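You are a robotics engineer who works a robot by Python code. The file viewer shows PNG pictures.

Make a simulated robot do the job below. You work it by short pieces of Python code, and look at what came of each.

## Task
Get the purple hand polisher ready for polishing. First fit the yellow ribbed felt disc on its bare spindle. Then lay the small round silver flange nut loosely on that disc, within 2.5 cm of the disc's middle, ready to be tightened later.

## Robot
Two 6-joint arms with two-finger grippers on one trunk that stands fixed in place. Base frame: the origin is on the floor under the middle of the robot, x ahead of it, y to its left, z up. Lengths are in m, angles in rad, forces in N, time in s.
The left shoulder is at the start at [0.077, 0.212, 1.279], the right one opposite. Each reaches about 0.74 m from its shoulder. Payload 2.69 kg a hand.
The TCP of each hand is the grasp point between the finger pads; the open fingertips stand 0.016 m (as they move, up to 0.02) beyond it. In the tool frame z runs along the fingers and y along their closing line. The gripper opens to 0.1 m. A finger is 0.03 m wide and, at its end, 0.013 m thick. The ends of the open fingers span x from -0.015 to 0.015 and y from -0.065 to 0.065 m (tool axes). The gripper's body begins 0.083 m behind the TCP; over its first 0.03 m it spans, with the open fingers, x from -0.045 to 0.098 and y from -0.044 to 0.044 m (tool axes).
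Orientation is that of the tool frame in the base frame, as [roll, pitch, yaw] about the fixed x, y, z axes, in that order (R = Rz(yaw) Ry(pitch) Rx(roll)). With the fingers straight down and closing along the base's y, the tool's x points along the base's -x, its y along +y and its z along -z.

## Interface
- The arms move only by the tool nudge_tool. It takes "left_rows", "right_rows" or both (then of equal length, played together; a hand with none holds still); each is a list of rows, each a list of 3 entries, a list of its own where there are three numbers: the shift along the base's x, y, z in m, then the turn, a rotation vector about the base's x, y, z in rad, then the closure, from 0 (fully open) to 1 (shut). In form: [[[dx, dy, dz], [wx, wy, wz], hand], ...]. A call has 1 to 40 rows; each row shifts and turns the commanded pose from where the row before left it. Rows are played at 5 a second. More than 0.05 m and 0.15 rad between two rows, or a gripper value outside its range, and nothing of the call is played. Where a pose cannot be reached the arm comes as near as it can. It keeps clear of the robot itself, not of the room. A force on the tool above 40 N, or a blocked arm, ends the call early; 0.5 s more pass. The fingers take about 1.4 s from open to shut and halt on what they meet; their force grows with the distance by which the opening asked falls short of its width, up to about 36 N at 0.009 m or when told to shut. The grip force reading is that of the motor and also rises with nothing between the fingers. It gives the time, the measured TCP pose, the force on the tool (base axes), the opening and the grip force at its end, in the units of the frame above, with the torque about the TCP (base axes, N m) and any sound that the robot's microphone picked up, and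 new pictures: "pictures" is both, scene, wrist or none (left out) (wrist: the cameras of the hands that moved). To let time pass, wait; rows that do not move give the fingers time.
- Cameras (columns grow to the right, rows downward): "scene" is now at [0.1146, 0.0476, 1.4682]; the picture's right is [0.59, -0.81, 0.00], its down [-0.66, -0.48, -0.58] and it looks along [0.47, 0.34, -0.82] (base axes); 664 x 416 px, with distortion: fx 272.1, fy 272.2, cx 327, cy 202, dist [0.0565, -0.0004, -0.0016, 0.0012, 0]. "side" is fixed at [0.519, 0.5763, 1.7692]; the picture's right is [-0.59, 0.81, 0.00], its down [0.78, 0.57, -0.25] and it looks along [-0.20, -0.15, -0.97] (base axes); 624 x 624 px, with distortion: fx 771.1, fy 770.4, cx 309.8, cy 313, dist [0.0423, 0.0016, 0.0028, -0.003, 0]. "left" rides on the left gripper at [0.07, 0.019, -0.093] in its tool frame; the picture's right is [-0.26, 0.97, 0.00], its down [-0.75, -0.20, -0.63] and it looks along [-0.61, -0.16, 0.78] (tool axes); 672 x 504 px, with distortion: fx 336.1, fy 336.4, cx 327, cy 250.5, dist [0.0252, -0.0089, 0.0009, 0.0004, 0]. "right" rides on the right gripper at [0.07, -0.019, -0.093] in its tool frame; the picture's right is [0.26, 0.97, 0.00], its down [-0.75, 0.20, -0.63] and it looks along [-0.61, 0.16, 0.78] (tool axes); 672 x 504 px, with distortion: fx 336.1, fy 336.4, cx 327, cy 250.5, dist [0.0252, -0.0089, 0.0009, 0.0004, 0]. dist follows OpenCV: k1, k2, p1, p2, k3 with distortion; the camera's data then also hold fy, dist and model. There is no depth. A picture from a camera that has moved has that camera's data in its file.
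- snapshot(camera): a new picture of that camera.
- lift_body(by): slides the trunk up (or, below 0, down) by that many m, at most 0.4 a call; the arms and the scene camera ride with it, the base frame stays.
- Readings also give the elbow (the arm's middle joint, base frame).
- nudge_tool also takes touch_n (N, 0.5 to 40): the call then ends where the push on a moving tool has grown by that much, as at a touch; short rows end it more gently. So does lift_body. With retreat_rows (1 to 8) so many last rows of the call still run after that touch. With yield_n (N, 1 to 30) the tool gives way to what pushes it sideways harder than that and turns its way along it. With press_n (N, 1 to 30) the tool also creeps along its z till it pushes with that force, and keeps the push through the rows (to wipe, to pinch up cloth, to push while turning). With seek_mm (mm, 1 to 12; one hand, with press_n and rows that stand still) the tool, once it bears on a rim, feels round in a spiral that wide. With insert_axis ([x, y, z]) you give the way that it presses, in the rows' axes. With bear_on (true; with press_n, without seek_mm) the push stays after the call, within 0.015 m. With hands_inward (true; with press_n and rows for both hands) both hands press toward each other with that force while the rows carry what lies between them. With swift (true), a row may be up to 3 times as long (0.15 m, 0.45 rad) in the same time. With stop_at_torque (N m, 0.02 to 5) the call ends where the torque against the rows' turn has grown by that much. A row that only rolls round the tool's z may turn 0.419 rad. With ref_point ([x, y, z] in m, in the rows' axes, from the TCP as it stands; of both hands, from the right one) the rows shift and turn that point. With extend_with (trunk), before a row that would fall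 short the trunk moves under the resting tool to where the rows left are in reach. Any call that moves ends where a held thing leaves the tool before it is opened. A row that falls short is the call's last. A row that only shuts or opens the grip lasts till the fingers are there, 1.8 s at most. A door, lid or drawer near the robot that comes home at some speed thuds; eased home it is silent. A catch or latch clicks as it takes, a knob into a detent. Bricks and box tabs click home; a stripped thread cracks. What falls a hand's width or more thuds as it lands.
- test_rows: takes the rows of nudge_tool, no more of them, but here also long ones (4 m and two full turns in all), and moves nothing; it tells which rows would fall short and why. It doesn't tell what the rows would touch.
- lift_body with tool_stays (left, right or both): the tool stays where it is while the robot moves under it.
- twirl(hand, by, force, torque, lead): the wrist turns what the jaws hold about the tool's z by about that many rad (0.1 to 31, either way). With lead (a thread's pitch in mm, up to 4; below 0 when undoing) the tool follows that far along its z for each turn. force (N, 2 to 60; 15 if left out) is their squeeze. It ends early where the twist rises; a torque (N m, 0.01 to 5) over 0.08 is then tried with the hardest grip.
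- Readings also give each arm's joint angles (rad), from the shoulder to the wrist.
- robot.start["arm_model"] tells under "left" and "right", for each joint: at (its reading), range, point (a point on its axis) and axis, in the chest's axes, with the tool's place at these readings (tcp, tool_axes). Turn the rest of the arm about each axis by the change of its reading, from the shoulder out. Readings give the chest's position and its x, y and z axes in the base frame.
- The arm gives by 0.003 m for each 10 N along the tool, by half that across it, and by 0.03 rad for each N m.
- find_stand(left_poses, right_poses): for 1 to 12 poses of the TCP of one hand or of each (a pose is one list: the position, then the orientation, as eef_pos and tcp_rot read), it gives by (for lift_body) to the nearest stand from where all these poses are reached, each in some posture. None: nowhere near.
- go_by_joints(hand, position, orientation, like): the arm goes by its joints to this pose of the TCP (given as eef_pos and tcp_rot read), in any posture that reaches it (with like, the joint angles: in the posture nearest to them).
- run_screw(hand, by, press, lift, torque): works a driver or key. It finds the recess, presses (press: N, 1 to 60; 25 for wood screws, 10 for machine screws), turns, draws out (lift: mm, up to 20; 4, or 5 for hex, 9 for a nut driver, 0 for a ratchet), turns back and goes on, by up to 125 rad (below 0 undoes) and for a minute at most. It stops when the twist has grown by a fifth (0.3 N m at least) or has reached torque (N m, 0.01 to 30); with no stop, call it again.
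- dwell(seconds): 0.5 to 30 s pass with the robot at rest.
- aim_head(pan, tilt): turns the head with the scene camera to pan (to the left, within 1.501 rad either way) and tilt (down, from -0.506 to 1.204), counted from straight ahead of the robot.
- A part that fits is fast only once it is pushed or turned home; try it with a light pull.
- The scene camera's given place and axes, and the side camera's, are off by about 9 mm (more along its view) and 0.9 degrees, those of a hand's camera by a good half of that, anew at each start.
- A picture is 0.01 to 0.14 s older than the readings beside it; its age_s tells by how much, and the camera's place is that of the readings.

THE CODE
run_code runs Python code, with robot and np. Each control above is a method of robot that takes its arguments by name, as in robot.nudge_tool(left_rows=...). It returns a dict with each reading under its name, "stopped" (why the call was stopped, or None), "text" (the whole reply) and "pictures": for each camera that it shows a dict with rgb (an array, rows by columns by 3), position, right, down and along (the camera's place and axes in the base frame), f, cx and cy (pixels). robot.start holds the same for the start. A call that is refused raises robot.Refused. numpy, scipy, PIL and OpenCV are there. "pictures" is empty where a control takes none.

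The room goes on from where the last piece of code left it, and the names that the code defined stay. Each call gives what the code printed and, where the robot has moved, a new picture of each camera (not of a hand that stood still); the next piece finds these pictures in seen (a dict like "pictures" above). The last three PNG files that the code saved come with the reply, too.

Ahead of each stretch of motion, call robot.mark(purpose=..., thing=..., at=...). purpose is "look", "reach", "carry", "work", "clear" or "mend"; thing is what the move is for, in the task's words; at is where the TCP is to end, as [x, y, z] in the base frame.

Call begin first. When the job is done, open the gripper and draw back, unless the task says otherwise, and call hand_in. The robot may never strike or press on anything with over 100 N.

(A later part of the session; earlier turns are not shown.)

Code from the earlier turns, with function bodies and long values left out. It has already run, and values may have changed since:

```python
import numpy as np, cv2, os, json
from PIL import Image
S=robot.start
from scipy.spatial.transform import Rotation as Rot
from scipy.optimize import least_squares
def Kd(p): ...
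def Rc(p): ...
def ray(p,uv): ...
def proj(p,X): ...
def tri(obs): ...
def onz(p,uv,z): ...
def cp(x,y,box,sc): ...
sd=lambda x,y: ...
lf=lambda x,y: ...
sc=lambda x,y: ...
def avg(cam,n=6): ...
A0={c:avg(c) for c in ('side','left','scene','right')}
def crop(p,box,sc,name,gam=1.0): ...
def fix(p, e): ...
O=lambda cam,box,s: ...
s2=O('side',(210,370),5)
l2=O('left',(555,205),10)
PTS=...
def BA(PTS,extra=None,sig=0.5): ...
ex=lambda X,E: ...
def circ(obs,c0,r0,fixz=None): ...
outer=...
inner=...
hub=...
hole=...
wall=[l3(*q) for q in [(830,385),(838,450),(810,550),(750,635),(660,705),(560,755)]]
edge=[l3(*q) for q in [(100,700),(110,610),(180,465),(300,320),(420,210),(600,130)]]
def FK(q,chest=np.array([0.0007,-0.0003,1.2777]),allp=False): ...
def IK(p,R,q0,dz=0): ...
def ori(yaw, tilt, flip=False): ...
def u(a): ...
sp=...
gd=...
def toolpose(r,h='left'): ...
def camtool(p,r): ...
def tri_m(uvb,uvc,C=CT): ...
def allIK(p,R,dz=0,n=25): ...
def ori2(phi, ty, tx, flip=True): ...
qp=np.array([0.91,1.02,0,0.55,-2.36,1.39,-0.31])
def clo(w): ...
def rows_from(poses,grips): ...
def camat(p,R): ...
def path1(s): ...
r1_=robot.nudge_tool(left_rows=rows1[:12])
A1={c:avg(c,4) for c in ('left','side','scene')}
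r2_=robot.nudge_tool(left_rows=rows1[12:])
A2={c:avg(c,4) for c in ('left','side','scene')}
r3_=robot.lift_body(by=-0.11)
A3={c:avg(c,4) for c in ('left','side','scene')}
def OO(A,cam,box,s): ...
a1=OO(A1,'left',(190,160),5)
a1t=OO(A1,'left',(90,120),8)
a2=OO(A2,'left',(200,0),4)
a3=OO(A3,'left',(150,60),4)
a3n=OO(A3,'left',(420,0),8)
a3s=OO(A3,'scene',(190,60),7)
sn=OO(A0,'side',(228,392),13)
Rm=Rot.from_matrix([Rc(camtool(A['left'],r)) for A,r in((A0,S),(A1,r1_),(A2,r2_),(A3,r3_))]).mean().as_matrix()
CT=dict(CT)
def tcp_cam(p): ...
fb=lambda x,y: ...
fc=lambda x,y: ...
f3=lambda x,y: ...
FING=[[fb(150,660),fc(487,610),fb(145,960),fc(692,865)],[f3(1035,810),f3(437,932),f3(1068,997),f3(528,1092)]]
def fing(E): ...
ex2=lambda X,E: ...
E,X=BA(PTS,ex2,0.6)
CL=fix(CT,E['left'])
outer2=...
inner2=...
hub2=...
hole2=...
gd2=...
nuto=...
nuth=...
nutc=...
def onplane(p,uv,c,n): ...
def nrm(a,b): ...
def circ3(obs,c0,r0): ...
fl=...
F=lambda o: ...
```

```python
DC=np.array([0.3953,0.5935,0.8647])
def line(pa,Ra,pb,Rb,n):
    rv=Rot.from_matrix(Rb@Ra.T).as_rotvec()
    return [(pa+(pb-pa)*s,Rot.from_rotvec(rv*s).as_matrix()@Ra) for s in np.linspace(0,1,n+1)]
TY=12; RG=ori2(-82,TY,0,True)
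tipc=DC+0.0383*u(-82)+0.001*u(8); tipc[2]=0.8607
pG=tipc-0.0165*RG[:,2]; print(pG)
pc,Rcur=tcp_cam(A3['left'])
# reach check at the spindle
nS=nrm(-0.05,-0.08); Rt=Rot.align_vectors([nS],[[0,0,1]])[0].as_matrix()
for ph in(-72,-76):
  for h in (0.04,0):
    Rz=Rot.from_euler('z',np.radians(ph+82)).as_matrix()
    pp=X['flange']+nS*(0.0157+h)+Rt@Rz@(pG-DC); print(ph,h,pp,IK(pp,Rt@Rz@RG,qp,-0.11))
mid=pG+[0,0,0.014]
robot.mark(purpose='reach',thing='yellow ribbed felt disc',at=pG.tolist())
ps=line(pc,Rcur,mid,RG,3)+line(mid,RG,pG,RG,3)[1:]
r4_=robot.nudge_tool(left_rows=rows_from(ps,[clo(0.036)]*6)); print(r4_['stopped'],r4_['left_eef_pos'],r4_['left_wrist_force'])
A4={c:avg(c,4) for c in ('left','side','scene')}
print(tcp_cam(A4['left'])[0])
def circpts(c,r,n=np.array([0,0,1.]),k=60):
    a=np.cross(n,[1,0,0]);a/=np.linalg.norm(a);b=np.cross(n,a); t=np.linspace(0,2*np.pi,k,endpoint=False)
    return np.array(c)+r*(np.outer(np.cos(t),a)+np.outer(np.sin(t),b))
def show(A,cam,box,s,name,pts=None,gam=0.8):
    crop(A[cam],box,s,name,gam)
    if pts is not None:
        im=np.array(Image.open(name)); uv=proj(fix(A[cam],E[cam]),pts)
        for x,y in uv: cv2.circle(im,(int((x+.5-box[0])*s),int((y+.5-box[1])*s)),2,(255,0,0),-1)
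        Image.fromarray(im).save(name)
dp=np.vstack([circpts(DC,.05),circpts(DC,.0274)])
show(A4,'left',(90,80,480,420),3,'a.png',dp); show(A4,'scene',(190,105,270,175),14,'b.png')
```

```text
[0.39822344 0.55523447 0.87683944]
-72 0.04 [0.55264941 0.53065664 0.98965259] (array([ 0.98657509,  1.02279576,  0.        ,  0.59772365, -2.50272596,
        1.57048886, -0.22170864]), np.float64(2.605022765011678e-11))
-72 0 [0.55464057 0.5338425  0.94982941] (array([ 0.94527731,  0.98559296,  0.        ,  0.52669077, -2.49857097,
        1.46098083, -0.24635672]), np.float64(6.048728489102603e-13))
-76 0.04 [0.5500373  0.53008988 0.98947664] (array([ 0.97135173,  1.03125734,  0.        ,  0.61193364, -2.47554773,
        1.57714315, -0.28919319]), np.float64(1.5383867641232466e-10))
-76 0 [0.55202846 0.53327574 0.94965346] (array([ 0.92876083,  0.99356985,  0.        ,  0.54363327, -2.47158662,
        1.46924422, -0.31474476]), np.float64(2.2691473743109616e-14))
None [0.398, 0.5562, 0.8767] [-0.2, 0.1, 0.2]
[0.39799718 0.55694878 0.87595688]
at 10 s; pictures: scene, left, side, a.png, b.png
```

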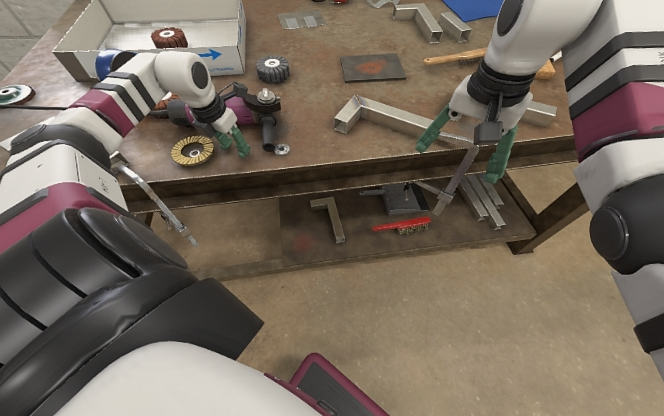

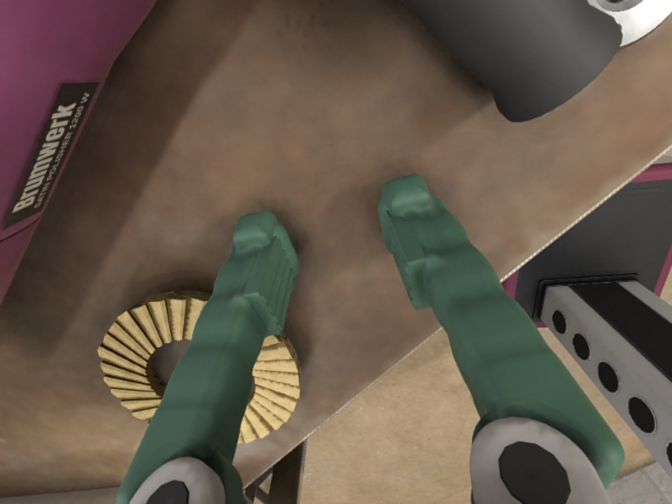

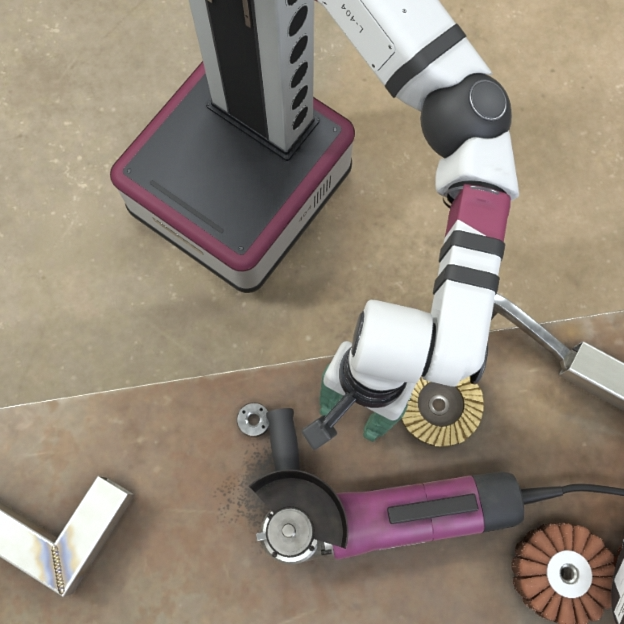

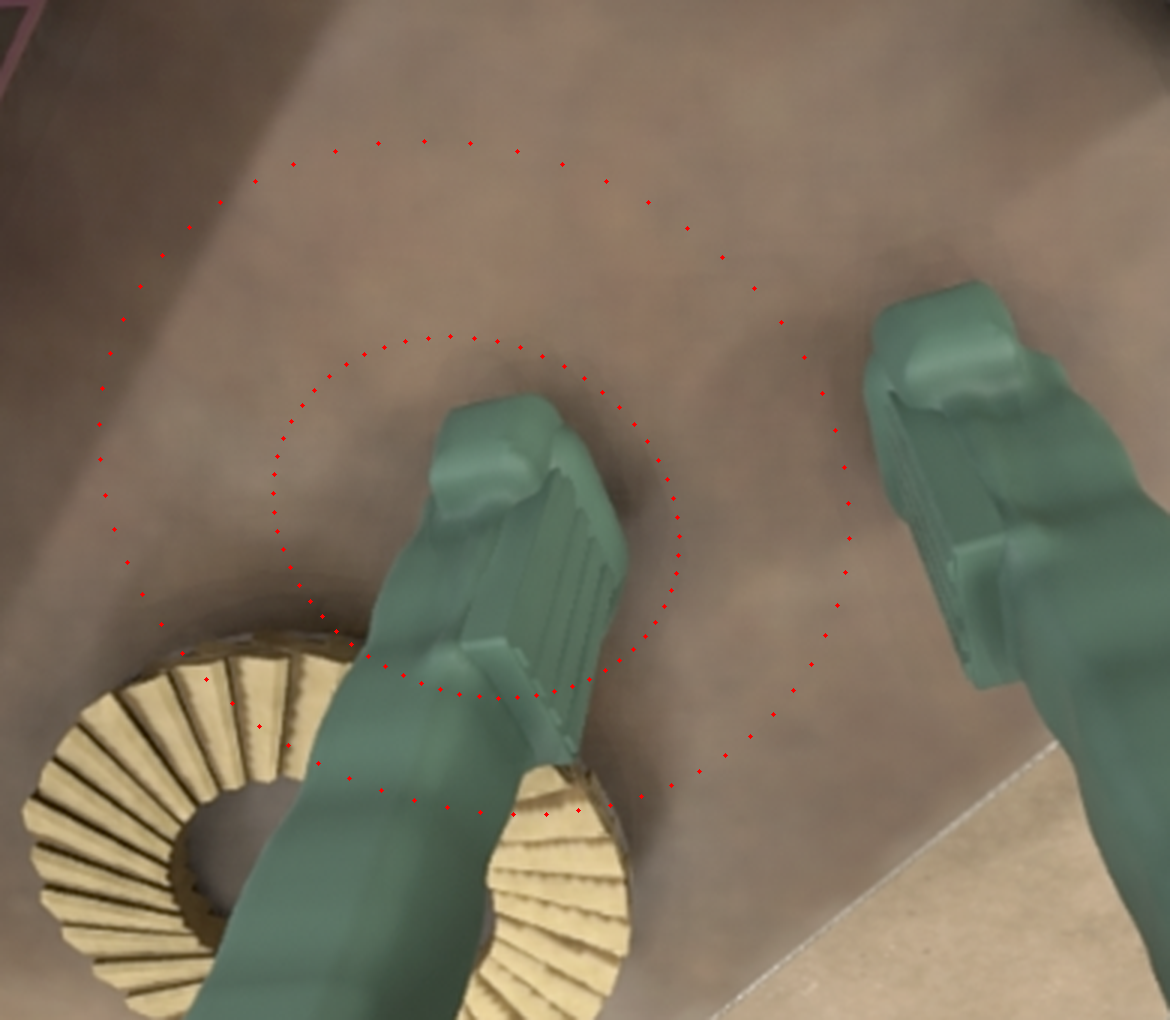

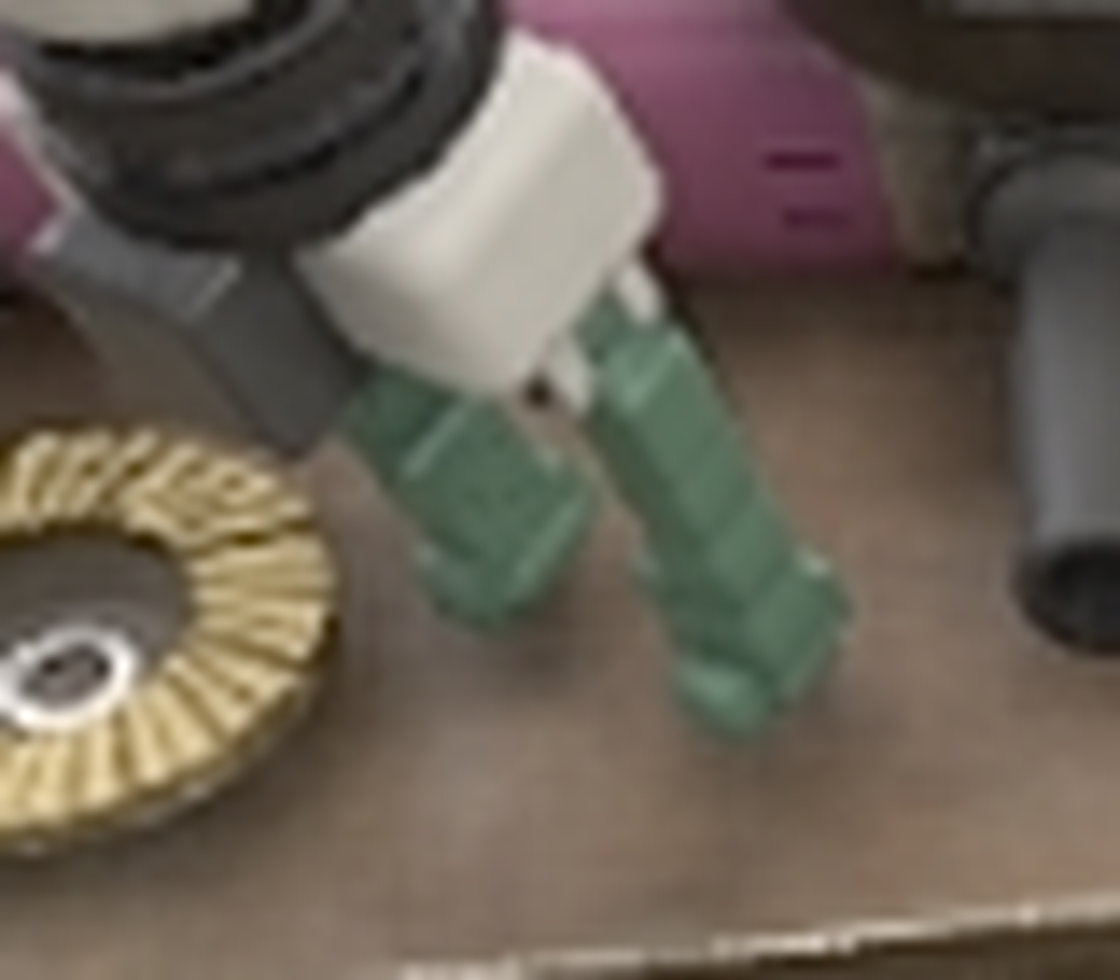

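```python
print(r4_['text'])
show(A4,'side',(300,330,500,470),6,'a.png',None,0.9)
show(A4,'scene',(160,115,260,180),12,'b.png')
show(A4,'left',(85,270,325,460),5,'c.png',None,0.7)
```

```text
t: 10.2
left_eef_pos: [0.398, 0.5562, 0.8767]
left_tcp_rot: [3.14, -0.212, 0.144]
left_wrist_force: [-0.2, 0.1, 0.2]
left_torque: [-0.01, -0.01, 0.01]
left_width: 0.0359
left_finger_force: 0.2
left_joint angles: [0.161, 1.253, 0.0, 1.082, -1.859, 1.358, -0.278]
left_elbow: [0.1269, 0.4883, 1.0849]
right_eef_pos: [0.522, 0.0794, 1.0216]
right_tcp_rot: [3.141, -0.001, -3.141]
right_wrist_force: [-0.1, 0.1, -0.4]
right_torque: [0.01, -0.02, -0.02]
right_width: 0.1001
right_finger_force: 0.1
right_joint angles: [1.555, -0.138, 0.0, 0.496, -2.861, 1.909, -2.592]
right_elbow: [0.3527, -0.0866, 1.1741]
left joints allow a turn about the tool's z of: [2.618, -3.142]
trunk travel left (down, up): [-0.725, 0.215]
chest position: [0.0003, 0.0006, 1.1691]
chest axes: [[1.0, 0.0, -0.0002], [0.0, 1.0, -0.0003], [0.0002, 0.0003, 1.0]]
head pan, tilt: [0.634, 0.953]
at 10 s; pictures: a.png, b.png, c.png
```

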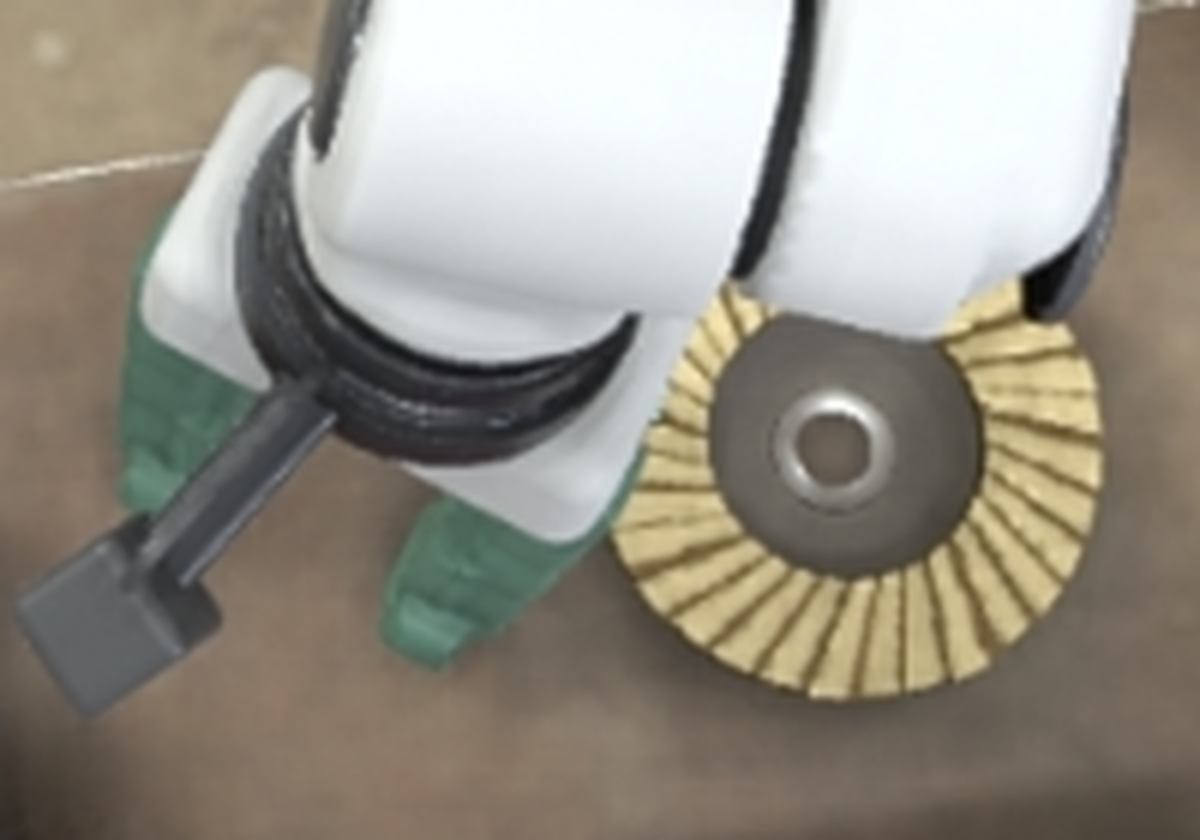

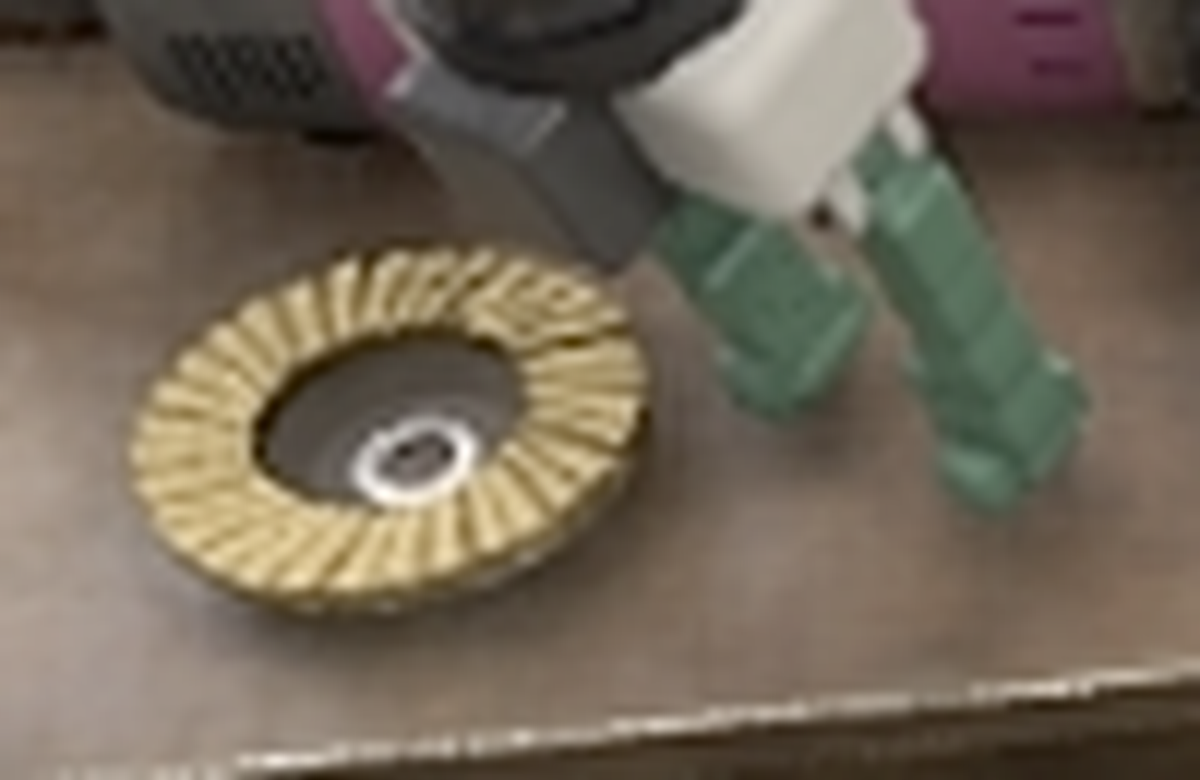

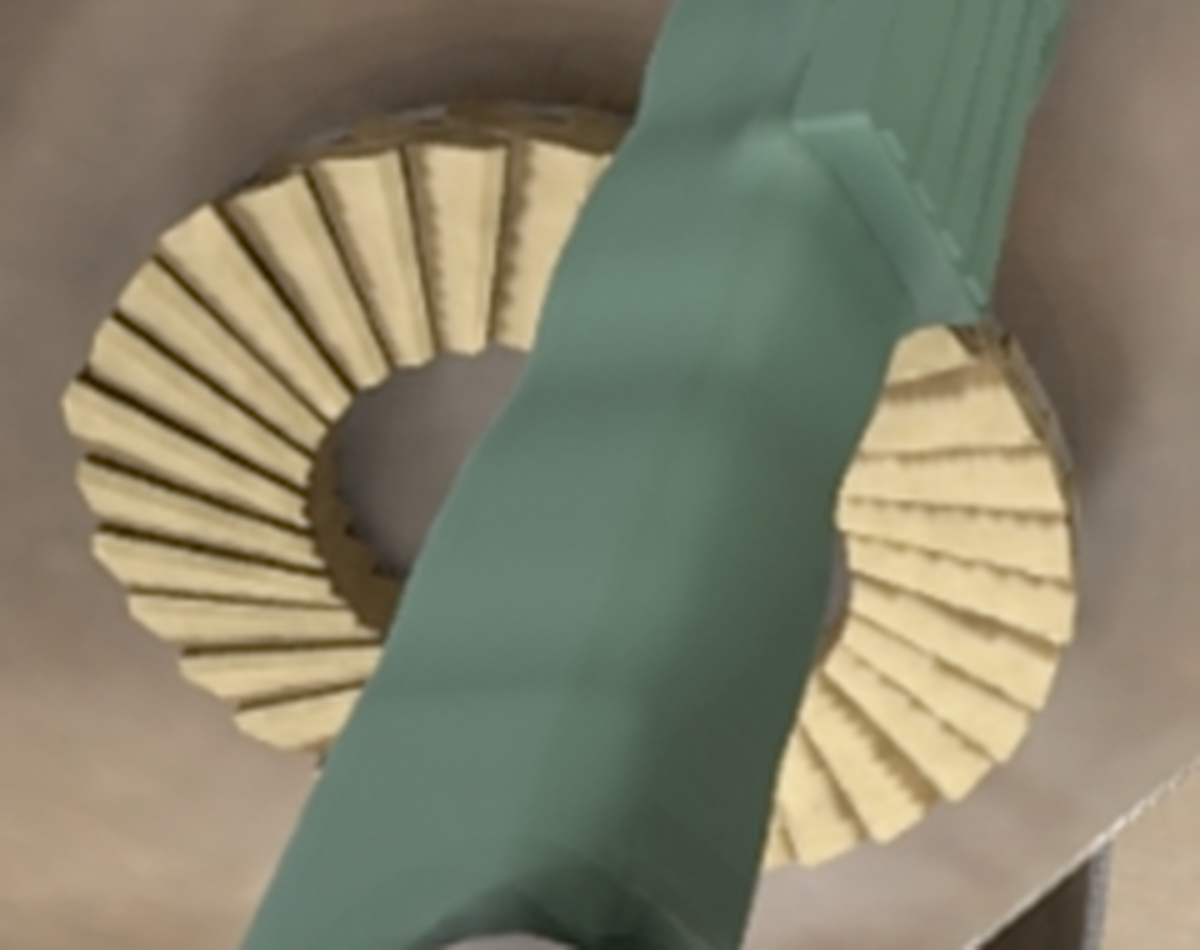

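```python
s4=OO(A4,'side',(300,330),6); c4=OO(A4,'scene',(160,115),12); l4_=OO(A4,'left',(85,270),5); l4b=OO(A4,'left',(90,80),3)
print('hub',tri([F(s4(833,450)),F(c4(414,460))]))
o4=[s4(*q) for q in [(1100,450),(1085,545),(1035,620),(945,682),(850,700),(755,678),(680,622),(615,520),(1075,340)]]+[l4_(*q) for q in [(525,140),(400,148),(305,175),(210,205),(120,315),(65,400),(95,545),(180,665),(280,748),(810,865),(960,800),(1070,640),(1065,520),(1040,450)]]
i4=[s4(*q) for q in [(710,420),(730,520),(800,572),(880,578),(960,520),(987,440),(950,345),(770,315)]]+[l4_(*q) for q in [(470,353),(380,385),(325,435),(305,510),(345,608),(838,510),(850,600),(820,670)]]
print(circ(o4,[.33,.63,.865],.05),circ(i4,[.33,.63,.865],.027))
p4,R4=tcp_cam(A4['left'])
# fingertip corners
def tl(Xw): return np.round(R4.T@(Xw-p4),4)
for n,o in [('inner +x bump outer tip',[l4b(452,410),s4(440,668)]),('inner +x bump inner tip',[l4b(545,398),s4(382,637),c4(868,318)]),('outer +x bump outer tip',[l4b(982,284),s4(122,500),c4(1090,410)]),('inner far tip',[l4b(628,565),c4(785,415)])]:
    Xw,e=tri([F(q) for q in o]); print(n,np.round(Xw,4),tl(Xw),e)
box=[]
for sy in(1,-1):
    for y in(0.018,0.032):
        for x in np.linspace(-.015,.015,7): box.append([x,sy*y,0.0165])
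    for x in(-.015,.015):
        for y in np.linspace(.018,.032,4): box.append([x,sy*y,0.0165])
W=p4+np.array(box)@R4.T
show(A4,'scene',(210,125,260,165),24,'a.png',W); show(A4,'left',(210,160,460,340),5,'b.png',W); show(A4,'side',(310,385,400,450),12,'c.png',W)
edgept=[onz(fix(A0['side'],E['side']),uv,0.849) for uv in [(0,407.5),(400,345.5),(623,311.5)]]; print(edgept)
```

```text
hub (array([0.32924465, 0.63153728, 0.85057633]), [array([ 0.2, -0.1]), array([ 0.1, -0. ])])
(array([0.3296, 0.632 , 0.8661, 0.0492]), np.float64(0.00055)) (array([0.3297, 0.6316, 0.8666, 0.0272]), np.float64(0.00059))
inner +x bump outer tip [0.4123 0.5929 0.8636] [ 0.0162 -0.0335  0.0161] [array([0.9, 0.9]), array([-0. ,  0.4])]
inner +x bump inner tip [0.4122 0.581  0.8591] [ 0.0135 -0.0218  0.0201] [array([ 2.1, -1.7]), array([ 1.1, -0.2]), array([ 0.1, -0.2])]
outer +x bump outer tip [0.421  0.5243 0.8574] [0.0138 0.0356 0.022 ] [array([ 2.4, -1.9]), array([0.5, 0.2]), array([-0.2,  0. ])]
inner far tip [0.3829 0.5761 0.8549] [-0.0164 -0.0211  0.018 ] [array([-0.4,  0.5]), array([0.1, 0. ])]
[array([0.6349953, 0.2147674, 0.849    ]), array([0.29678532, 0.55410309, 0.849     ]), array([0.10047118, 0.75050488, 0.849     ])]
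at 10 s; pictures: a.png, b.png, c.png
```

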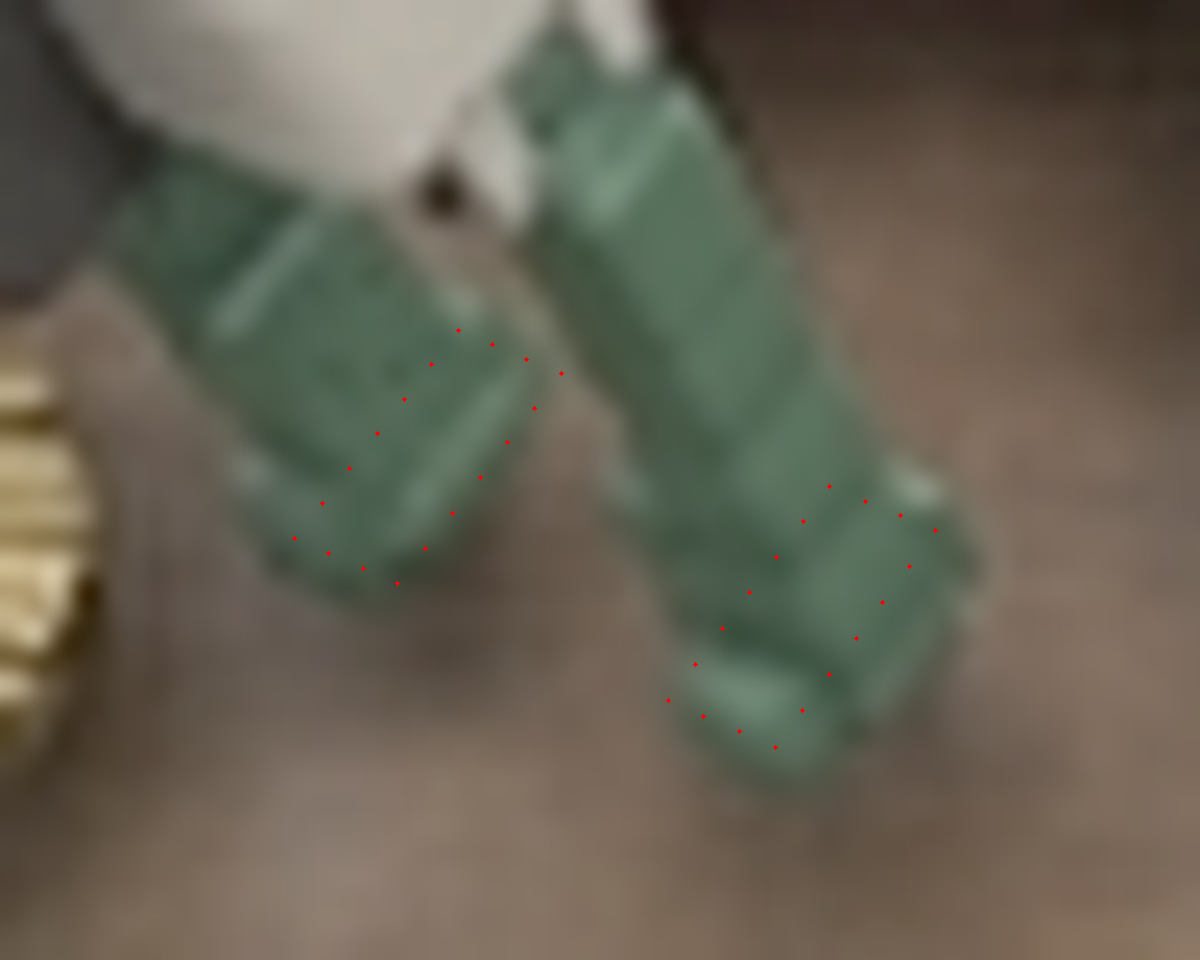

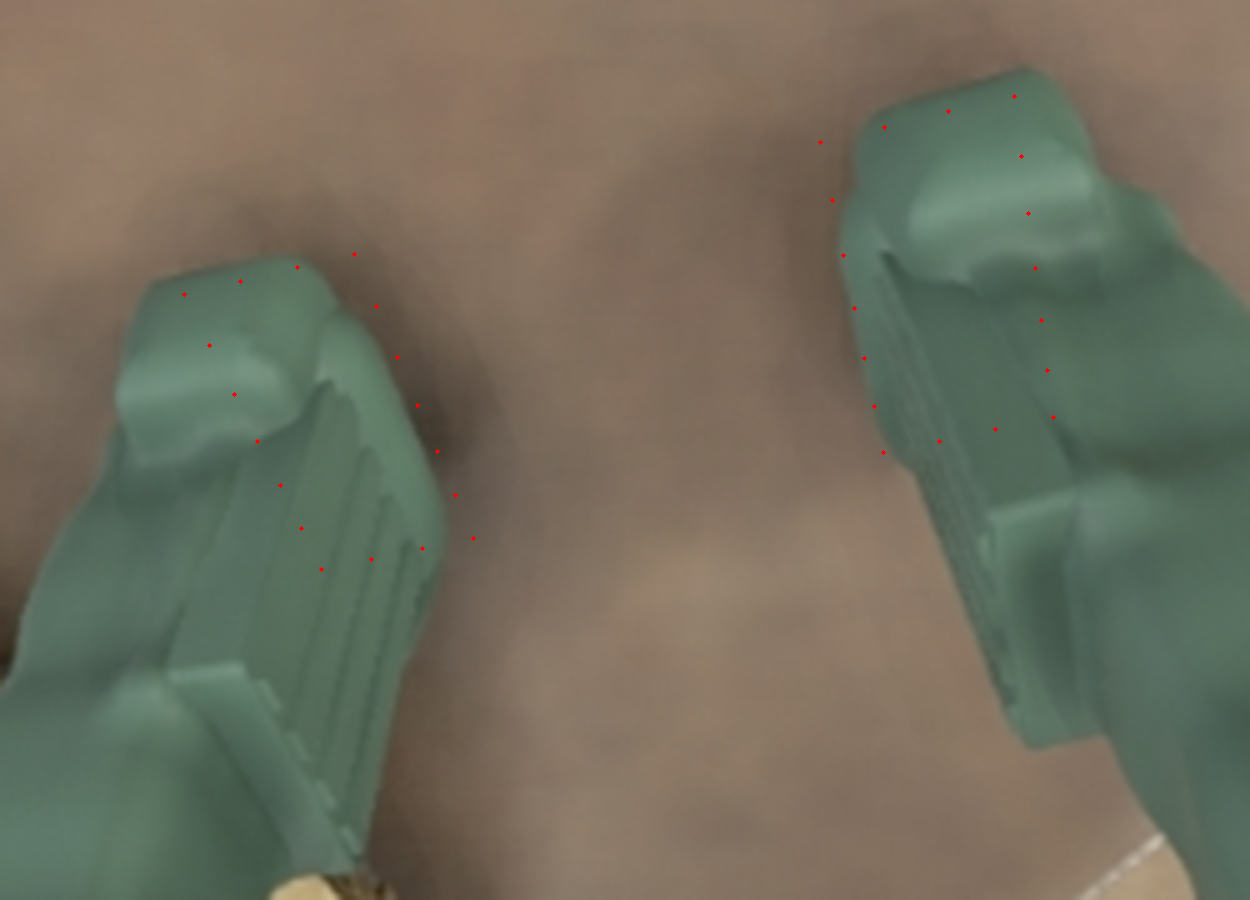

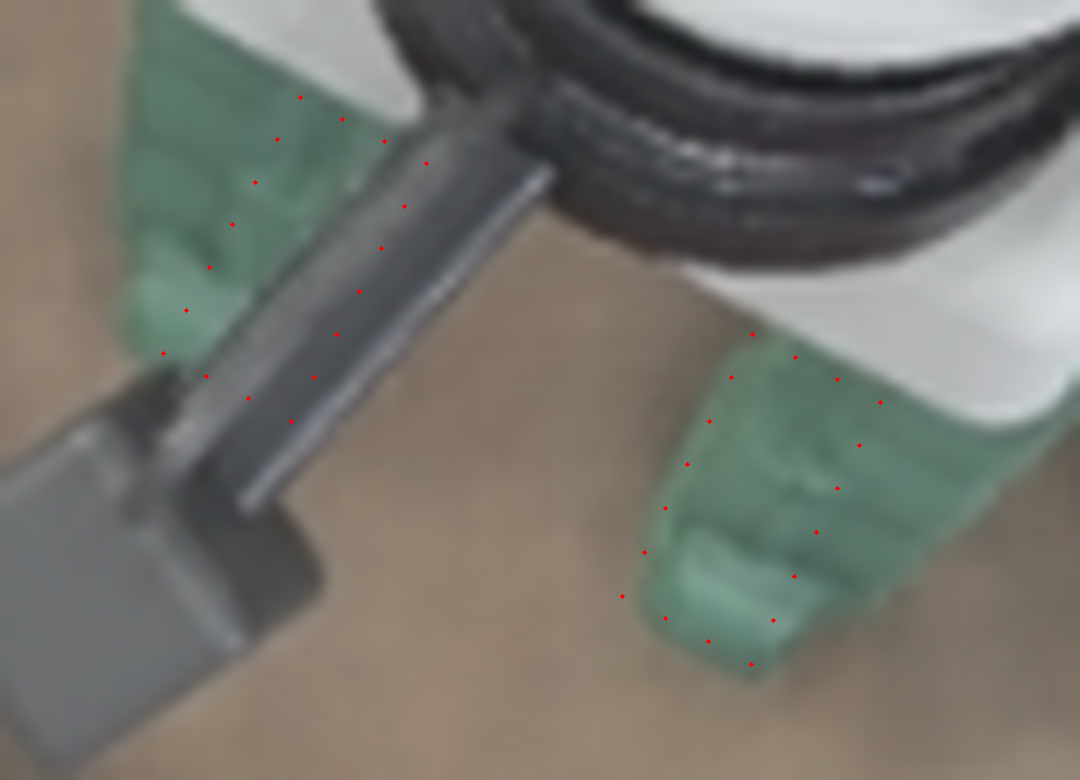

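```python
from scipy.ndimage import map_coordinates
def polar(p,cam,c,n=np.array([0,0,1.]),rs=np.linspace(.031,.047,17),k=720):
    q=fix(p,E[cam]); g=p['rgb'].astype(float)[...,0]; out=[]
    t=np.linspace(0,2*np.pi,k,endpoint=False)
    for r in rs:
        uv=proj(q,np.array(c)+r*np.c_[np.cos(t),np.sin(t),0*t]); out.append(map_coordinates(g,[uv[:,1],uv[:,0]],order=1))
    return np.array(out)
pa=polar(A0['side'],'side',DC); DC2=np.array([0.3293,0.6316,0.8647]); pb=polar(A4['side'],'side',DC2)
sel=np.r_[0:260,650:720]
cc=[np.corrcoef(np.roll(pa,s,1)[:,sel].ravel(),pb[:,sel].ravel())[0,1] for s in range(720)]
o=np.argsort(cc)[::-1][:8]; print([(s/2,round(cc[s],2)) for s in o])
print(DC2-DC,np.linalg.norm(DC2-DC))
Image.fromarray(np.vstack([pa,pb]).astype(np.uint8)).resize((1440,300)).save('a.png')
d=np.abs(A4['side']['rgb'].astype(int)-A0['side']['rgb']).max(2); Image.fromarray(np.clip(d*4,0,255).astype(np.uint8)).resize((1000,1000)).save('b.png')
```

```text
[(np.float64(3.0), np.float64(0.92)), (np.float64(2.5), np.float64(0.89)), (np.float64(3.5), np.float64(0.87)), (np.float64(216.0), np.float64(0.8)), (np.float64(216.5), np.float64(0.79)), (np.float64(2.0), np.float64(0.78)), (np.float64(193.5), np.float64(0.77)), (np.float64(194.0), np.float64(0.76))]
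[-0.066   0.0381  0.    ] 0.07620767677865532
at 10 s; pictures: a.png, b.png
```

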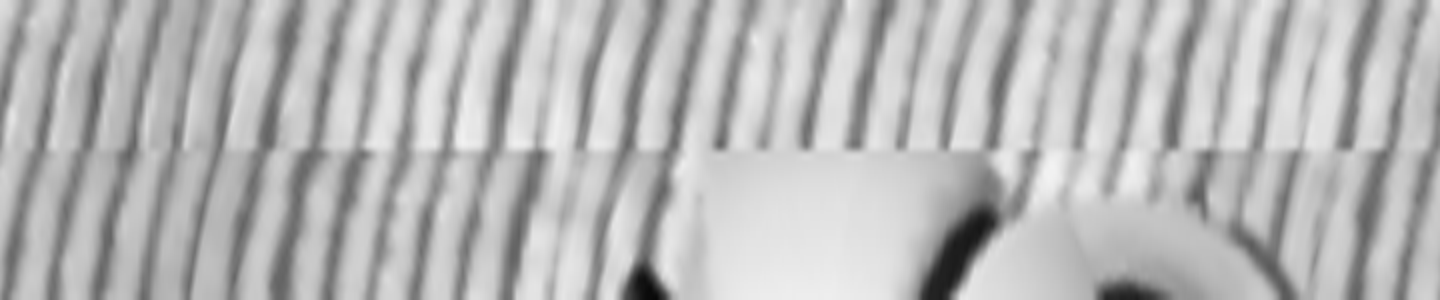

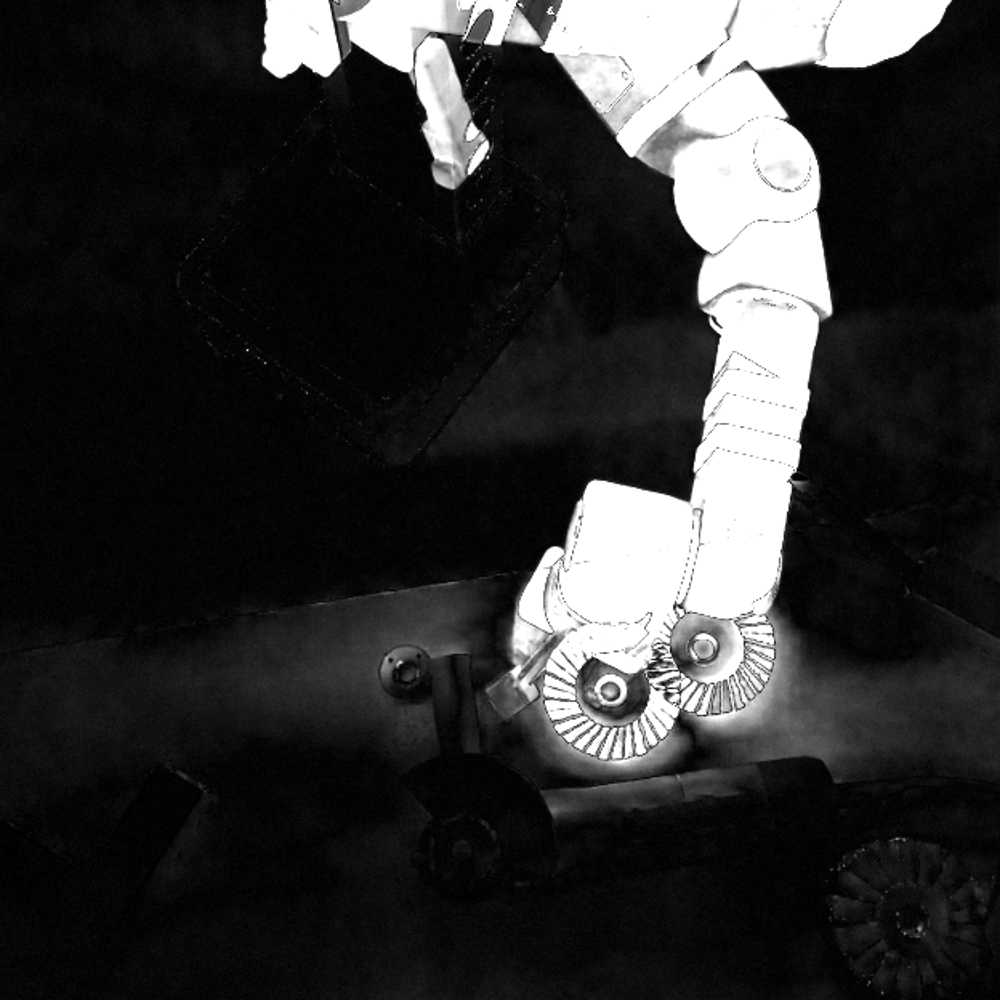

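```python
TIPZ=0.020
def grasp_pose(DCx,phi,ty,depth=0.0038,xo=0.003,r=0.0378):
    R=ori2(phi,ty,0,True); t=DCx+r*u(phi)+xo*u(phi+90); t[2]=DCx[2]-depth
    return t-TIPZ*R[:,2],R
for ty in (5,7,9,12):
  for ph in(-70,-76):
    pg,Rg=grasp_pose(DC2,ph,ty); o=[]
    for h in (0.035,0):
        pp=X['flange']+nS*(0.0157+h)+Rt@(pg-DC2); q,e=IK(pp,Rt@Rg,qp,-0.11); o.append((round(q[3],2),round(e,4)))
    print(ty,ph,o)
for ph in (-82,-76,-60):
    pg,Rg=grasp_pose(DC2,ph,8); print(ph,pg,IK(pg,Rg,r4_['left_joint angles'],-0.11),IK(pg+[0,0,.03],Rg,r4_['left_joint angles'],-0.11))
```

```text
5 -70 [(np.float64(0.1), np.float64(0.006)), (np.float64(0.09), np.float64(0.0086))]
5 -76 [(np.float64(0.1), np.float64(0.0037)), (np.float64(0.09), np.float64(0.0064))]
7 -70 [(np.float64(0.1), np.float64(0.0008)), (np.float64(0.09), np.float64(0.0034))]
7 -76 [(np.float64(0.25), np.float64(0.0)), (np.float64(0.09), np.float64(0.0014))]
9 -70 [(np.float64(0.38), np.float64(0.0)), (np.float64(0.27), np.float64(0.0))]
9 -76 [(np.float64(0.43), np.float64(0.0)), (np.float64(0.34), np.float64(0.0))]
12 -70 [(np.float64(0.57), np.float64(0.0)), (np.float64(0.5), np.float64(0.0))]
12 -76 [(np.float64(0.59), np.float64(0.0)), (np.float64(0.53), np.float64(0.0))]
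-82 [0.33477517 0.594198   0.88070536] (array([-0.04349411,  1.3873602 ,  0.        ,  1.03553806, -1.65121908,
        1.31398071, -0.41428605]), np.float64(2.2844240660844603e-10)) (array([-0.06842754,  1.46874909,  0.        ,  1.0671425 , -1.57439729,
        1.33567852, -0.39366704]), np.float64(2.8468015573902325e-08))
-76 [0.33865475 0.59497521 0.88070536] (array([-0.0205229 ,  1.37868626,  0.        ,  1.03400449, -1.68518269,
        1.32274444, -0.29888023]), np.float64(2.7707442857674726e-11)) (array([-0.0412748 ,  1.4579819 ,  0.        ,  1.06535267, -1.61200315,
        1.34768966, -0.2779312 ]), np.float64(5.914887146083299e-09))
-60 [0.34838753 0.59897251 0.88070536] (array([ 0.05121251,  1.35099722,  0.        ,  1.01203803, -1.78231221,
        1.3575505 , -0.00685886]), np.float64(7.153355384621133e-09)) (array([ 0.04133692,  1.4239717 ,  0.        ,  1.04333901, -1.7194468 ,
        1.39206821,  0.01439065]), np.float64(1.0028271889016934e-11))
at 10 s; pictures: none, as the robot has not moved
```

```python
from scipy.interpolate import splprep,splev,PchipInterpolator
def curve(way,Ra,Rb,n,rs=None):
    way=np.array(way); d=np.r_[0,np.cumsum(np.linalg.norm(np.diff(way,axis=0),axis=1))]; f=PchipInterpolator(d/d[-1],way)
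    rv=Rot.from_matrix(Rb@Ra.T).as_rotvec(); ss=np.linspace(0,1,n+1)
    return [(f(s),Rot.from_rotvec(rv*(s if rs is None else rs(s))).as_matrix()@Ra) for s in ss]
def now(r,A):
    pc,Rc_=tcp_cam(A['left']); pe,Re=toolpose(r); pf,Rf=FK(r['left_joint angles'],np.array(r['chest position']))
    return (pc+pe)/2,Rot.from_matrix([Rc_,Re]).mean().as_matrix()
DC2=np.array([0.3293,0.6316,0.8650])
pG,RG=grasp_pose(DC2,-76,9.5); pc,Rcur=now(r4_,A4)
hov=pG+[0,0,0.016]
ps=curve([pc,pc+[-0.003,0.002,0.022],(pc+hov)/2*[1,1,0]+[0,0,0.908],hov],Rcur,RG,7)
rows=rows_from(ps,[clo(0.036)]*7); print(robot.test_rows(left_rows=rows)['text'])
robot.mark(purpose='mend',thing='yellow ribbed felt disc',at=pG.tolist())
r5_=robot.nudge_tool(left_rows=rows); print(r5_['stopped'],r5_['left_eef_pos'],r5_['left_wrist_force'],hov)
A5={c:avg(c,4) for c in ('left','side','scene')}
print(tcp_cam(A5['left'])[0])
dp=np.vstack([circpts(DC2,.05),circpts(DC2,.0274)])
show(A5,'left',(90,80,480,420),3,'a.png',dp); show(A5,'scene',(160,110,250,180),13,'b.png')
```

```text
every row is in reach
None [0.3343, 0.5937, 0.898] [-0.8, -0.1, -0.8] [0.33815264 0.59485001 0.89692571]
[0.33558023 0.59355041 0.89718204]
at 12 s; pictures: scene, left, side, a.png, b.png
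```

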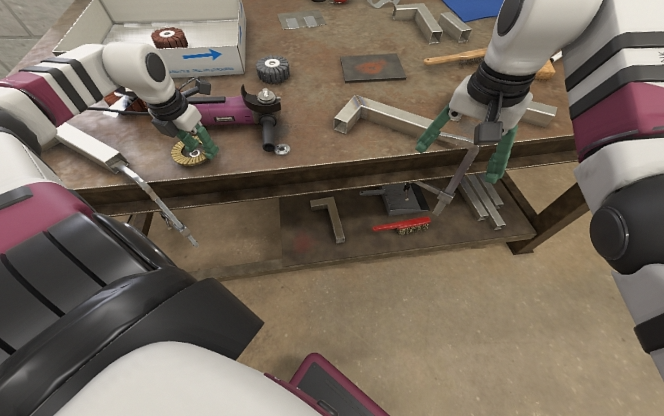

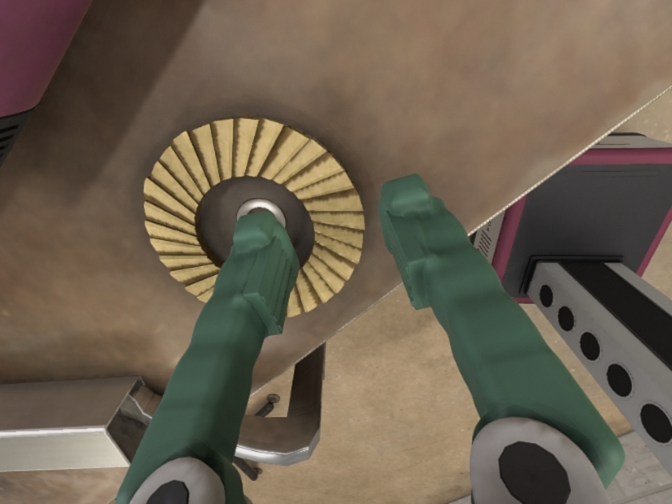

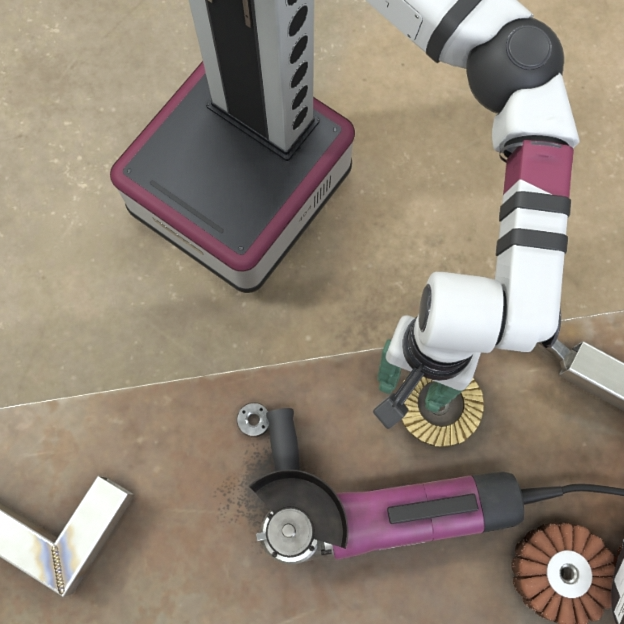

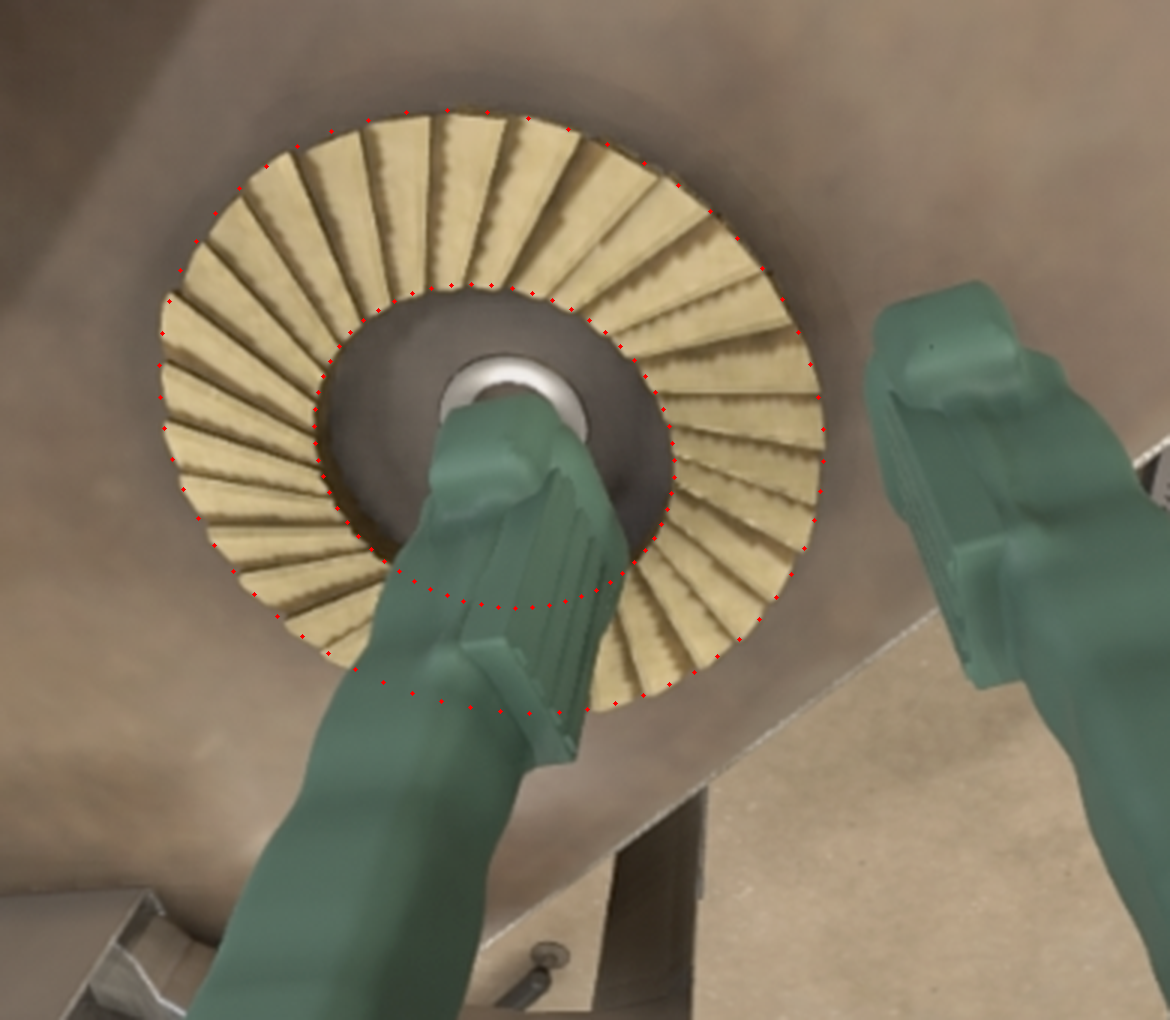

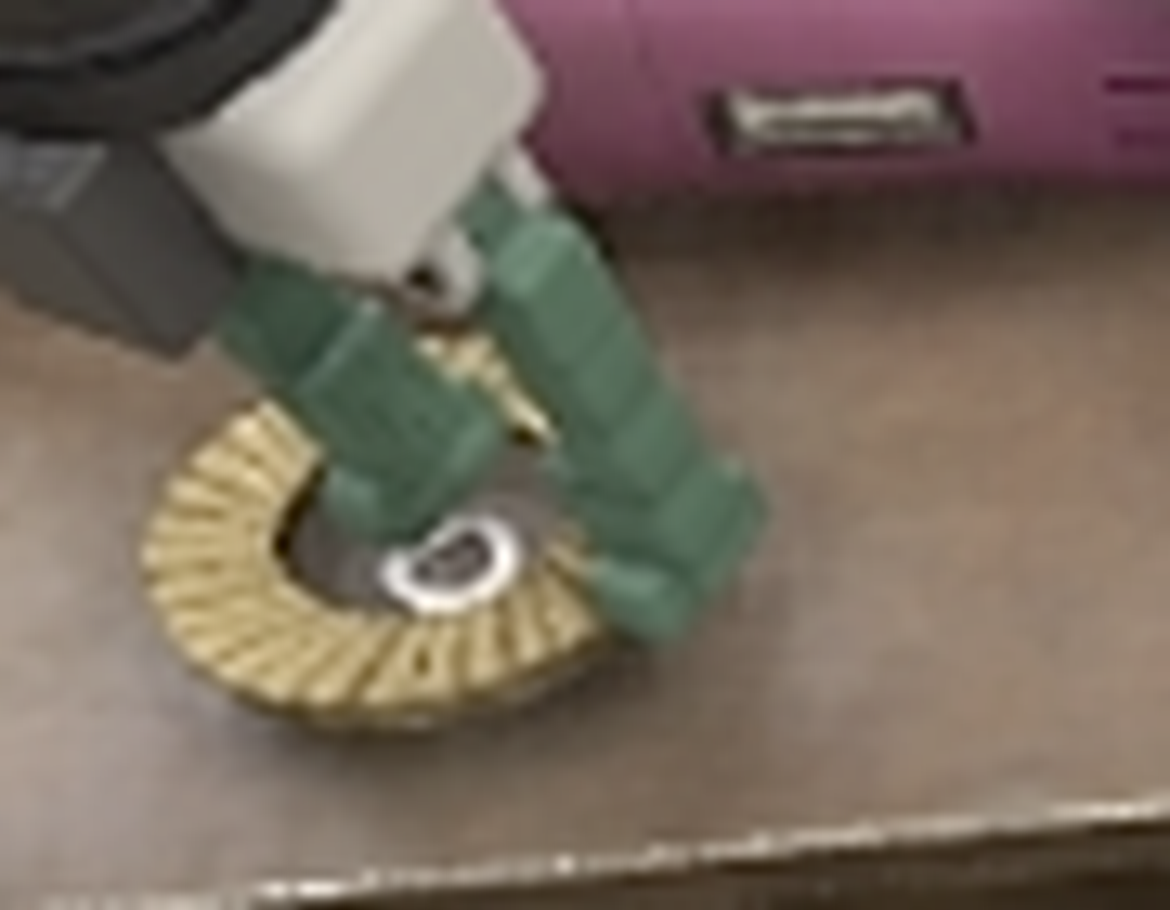

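```python
pc,Rcur=tcp_cam(A5['left']); print(np.degrees(Rot.from_matrix(RG@Rcur.T).as_rotvec()))
robot.mark(purpose='reach',thing='yellow ribbed felt disc',at=pG.tolist())
ps=line(pc,Rcur,pG+[0,0,0.009],RG,2)+line(pG+[0,0,0.009],RG,pG,RG,3)[1:]
r6_=robot.nudge_tool(left_rows=rows_from(ps,[clo(0.036)]*5),touch_n=2.5); print(r6_['stopped'],r6_['left_eef_pos'],r6_['left_wrist_force'],pG)
A6={c:avg(c,4) for c in ('left','side','scene')}
print(tcp_cam(A6['left'])[0])
show(A6,'left',(90,80,480,420),3,'a.png',dp); show(A6,'scene',(160,110,250,180),13,'b.png')
```

```text
[ 0.10225581 -0.07014366 -0.01213134]
None [0.3409, 0.5961, 0.8807] [-0.6, -0.1, 0.0] [0.33815264 0.59485001 0.88092571]
[0.34115335 0.5976956  0.88065459]
at 13 s; pictures: scene, left, side, a.png, b.png
```

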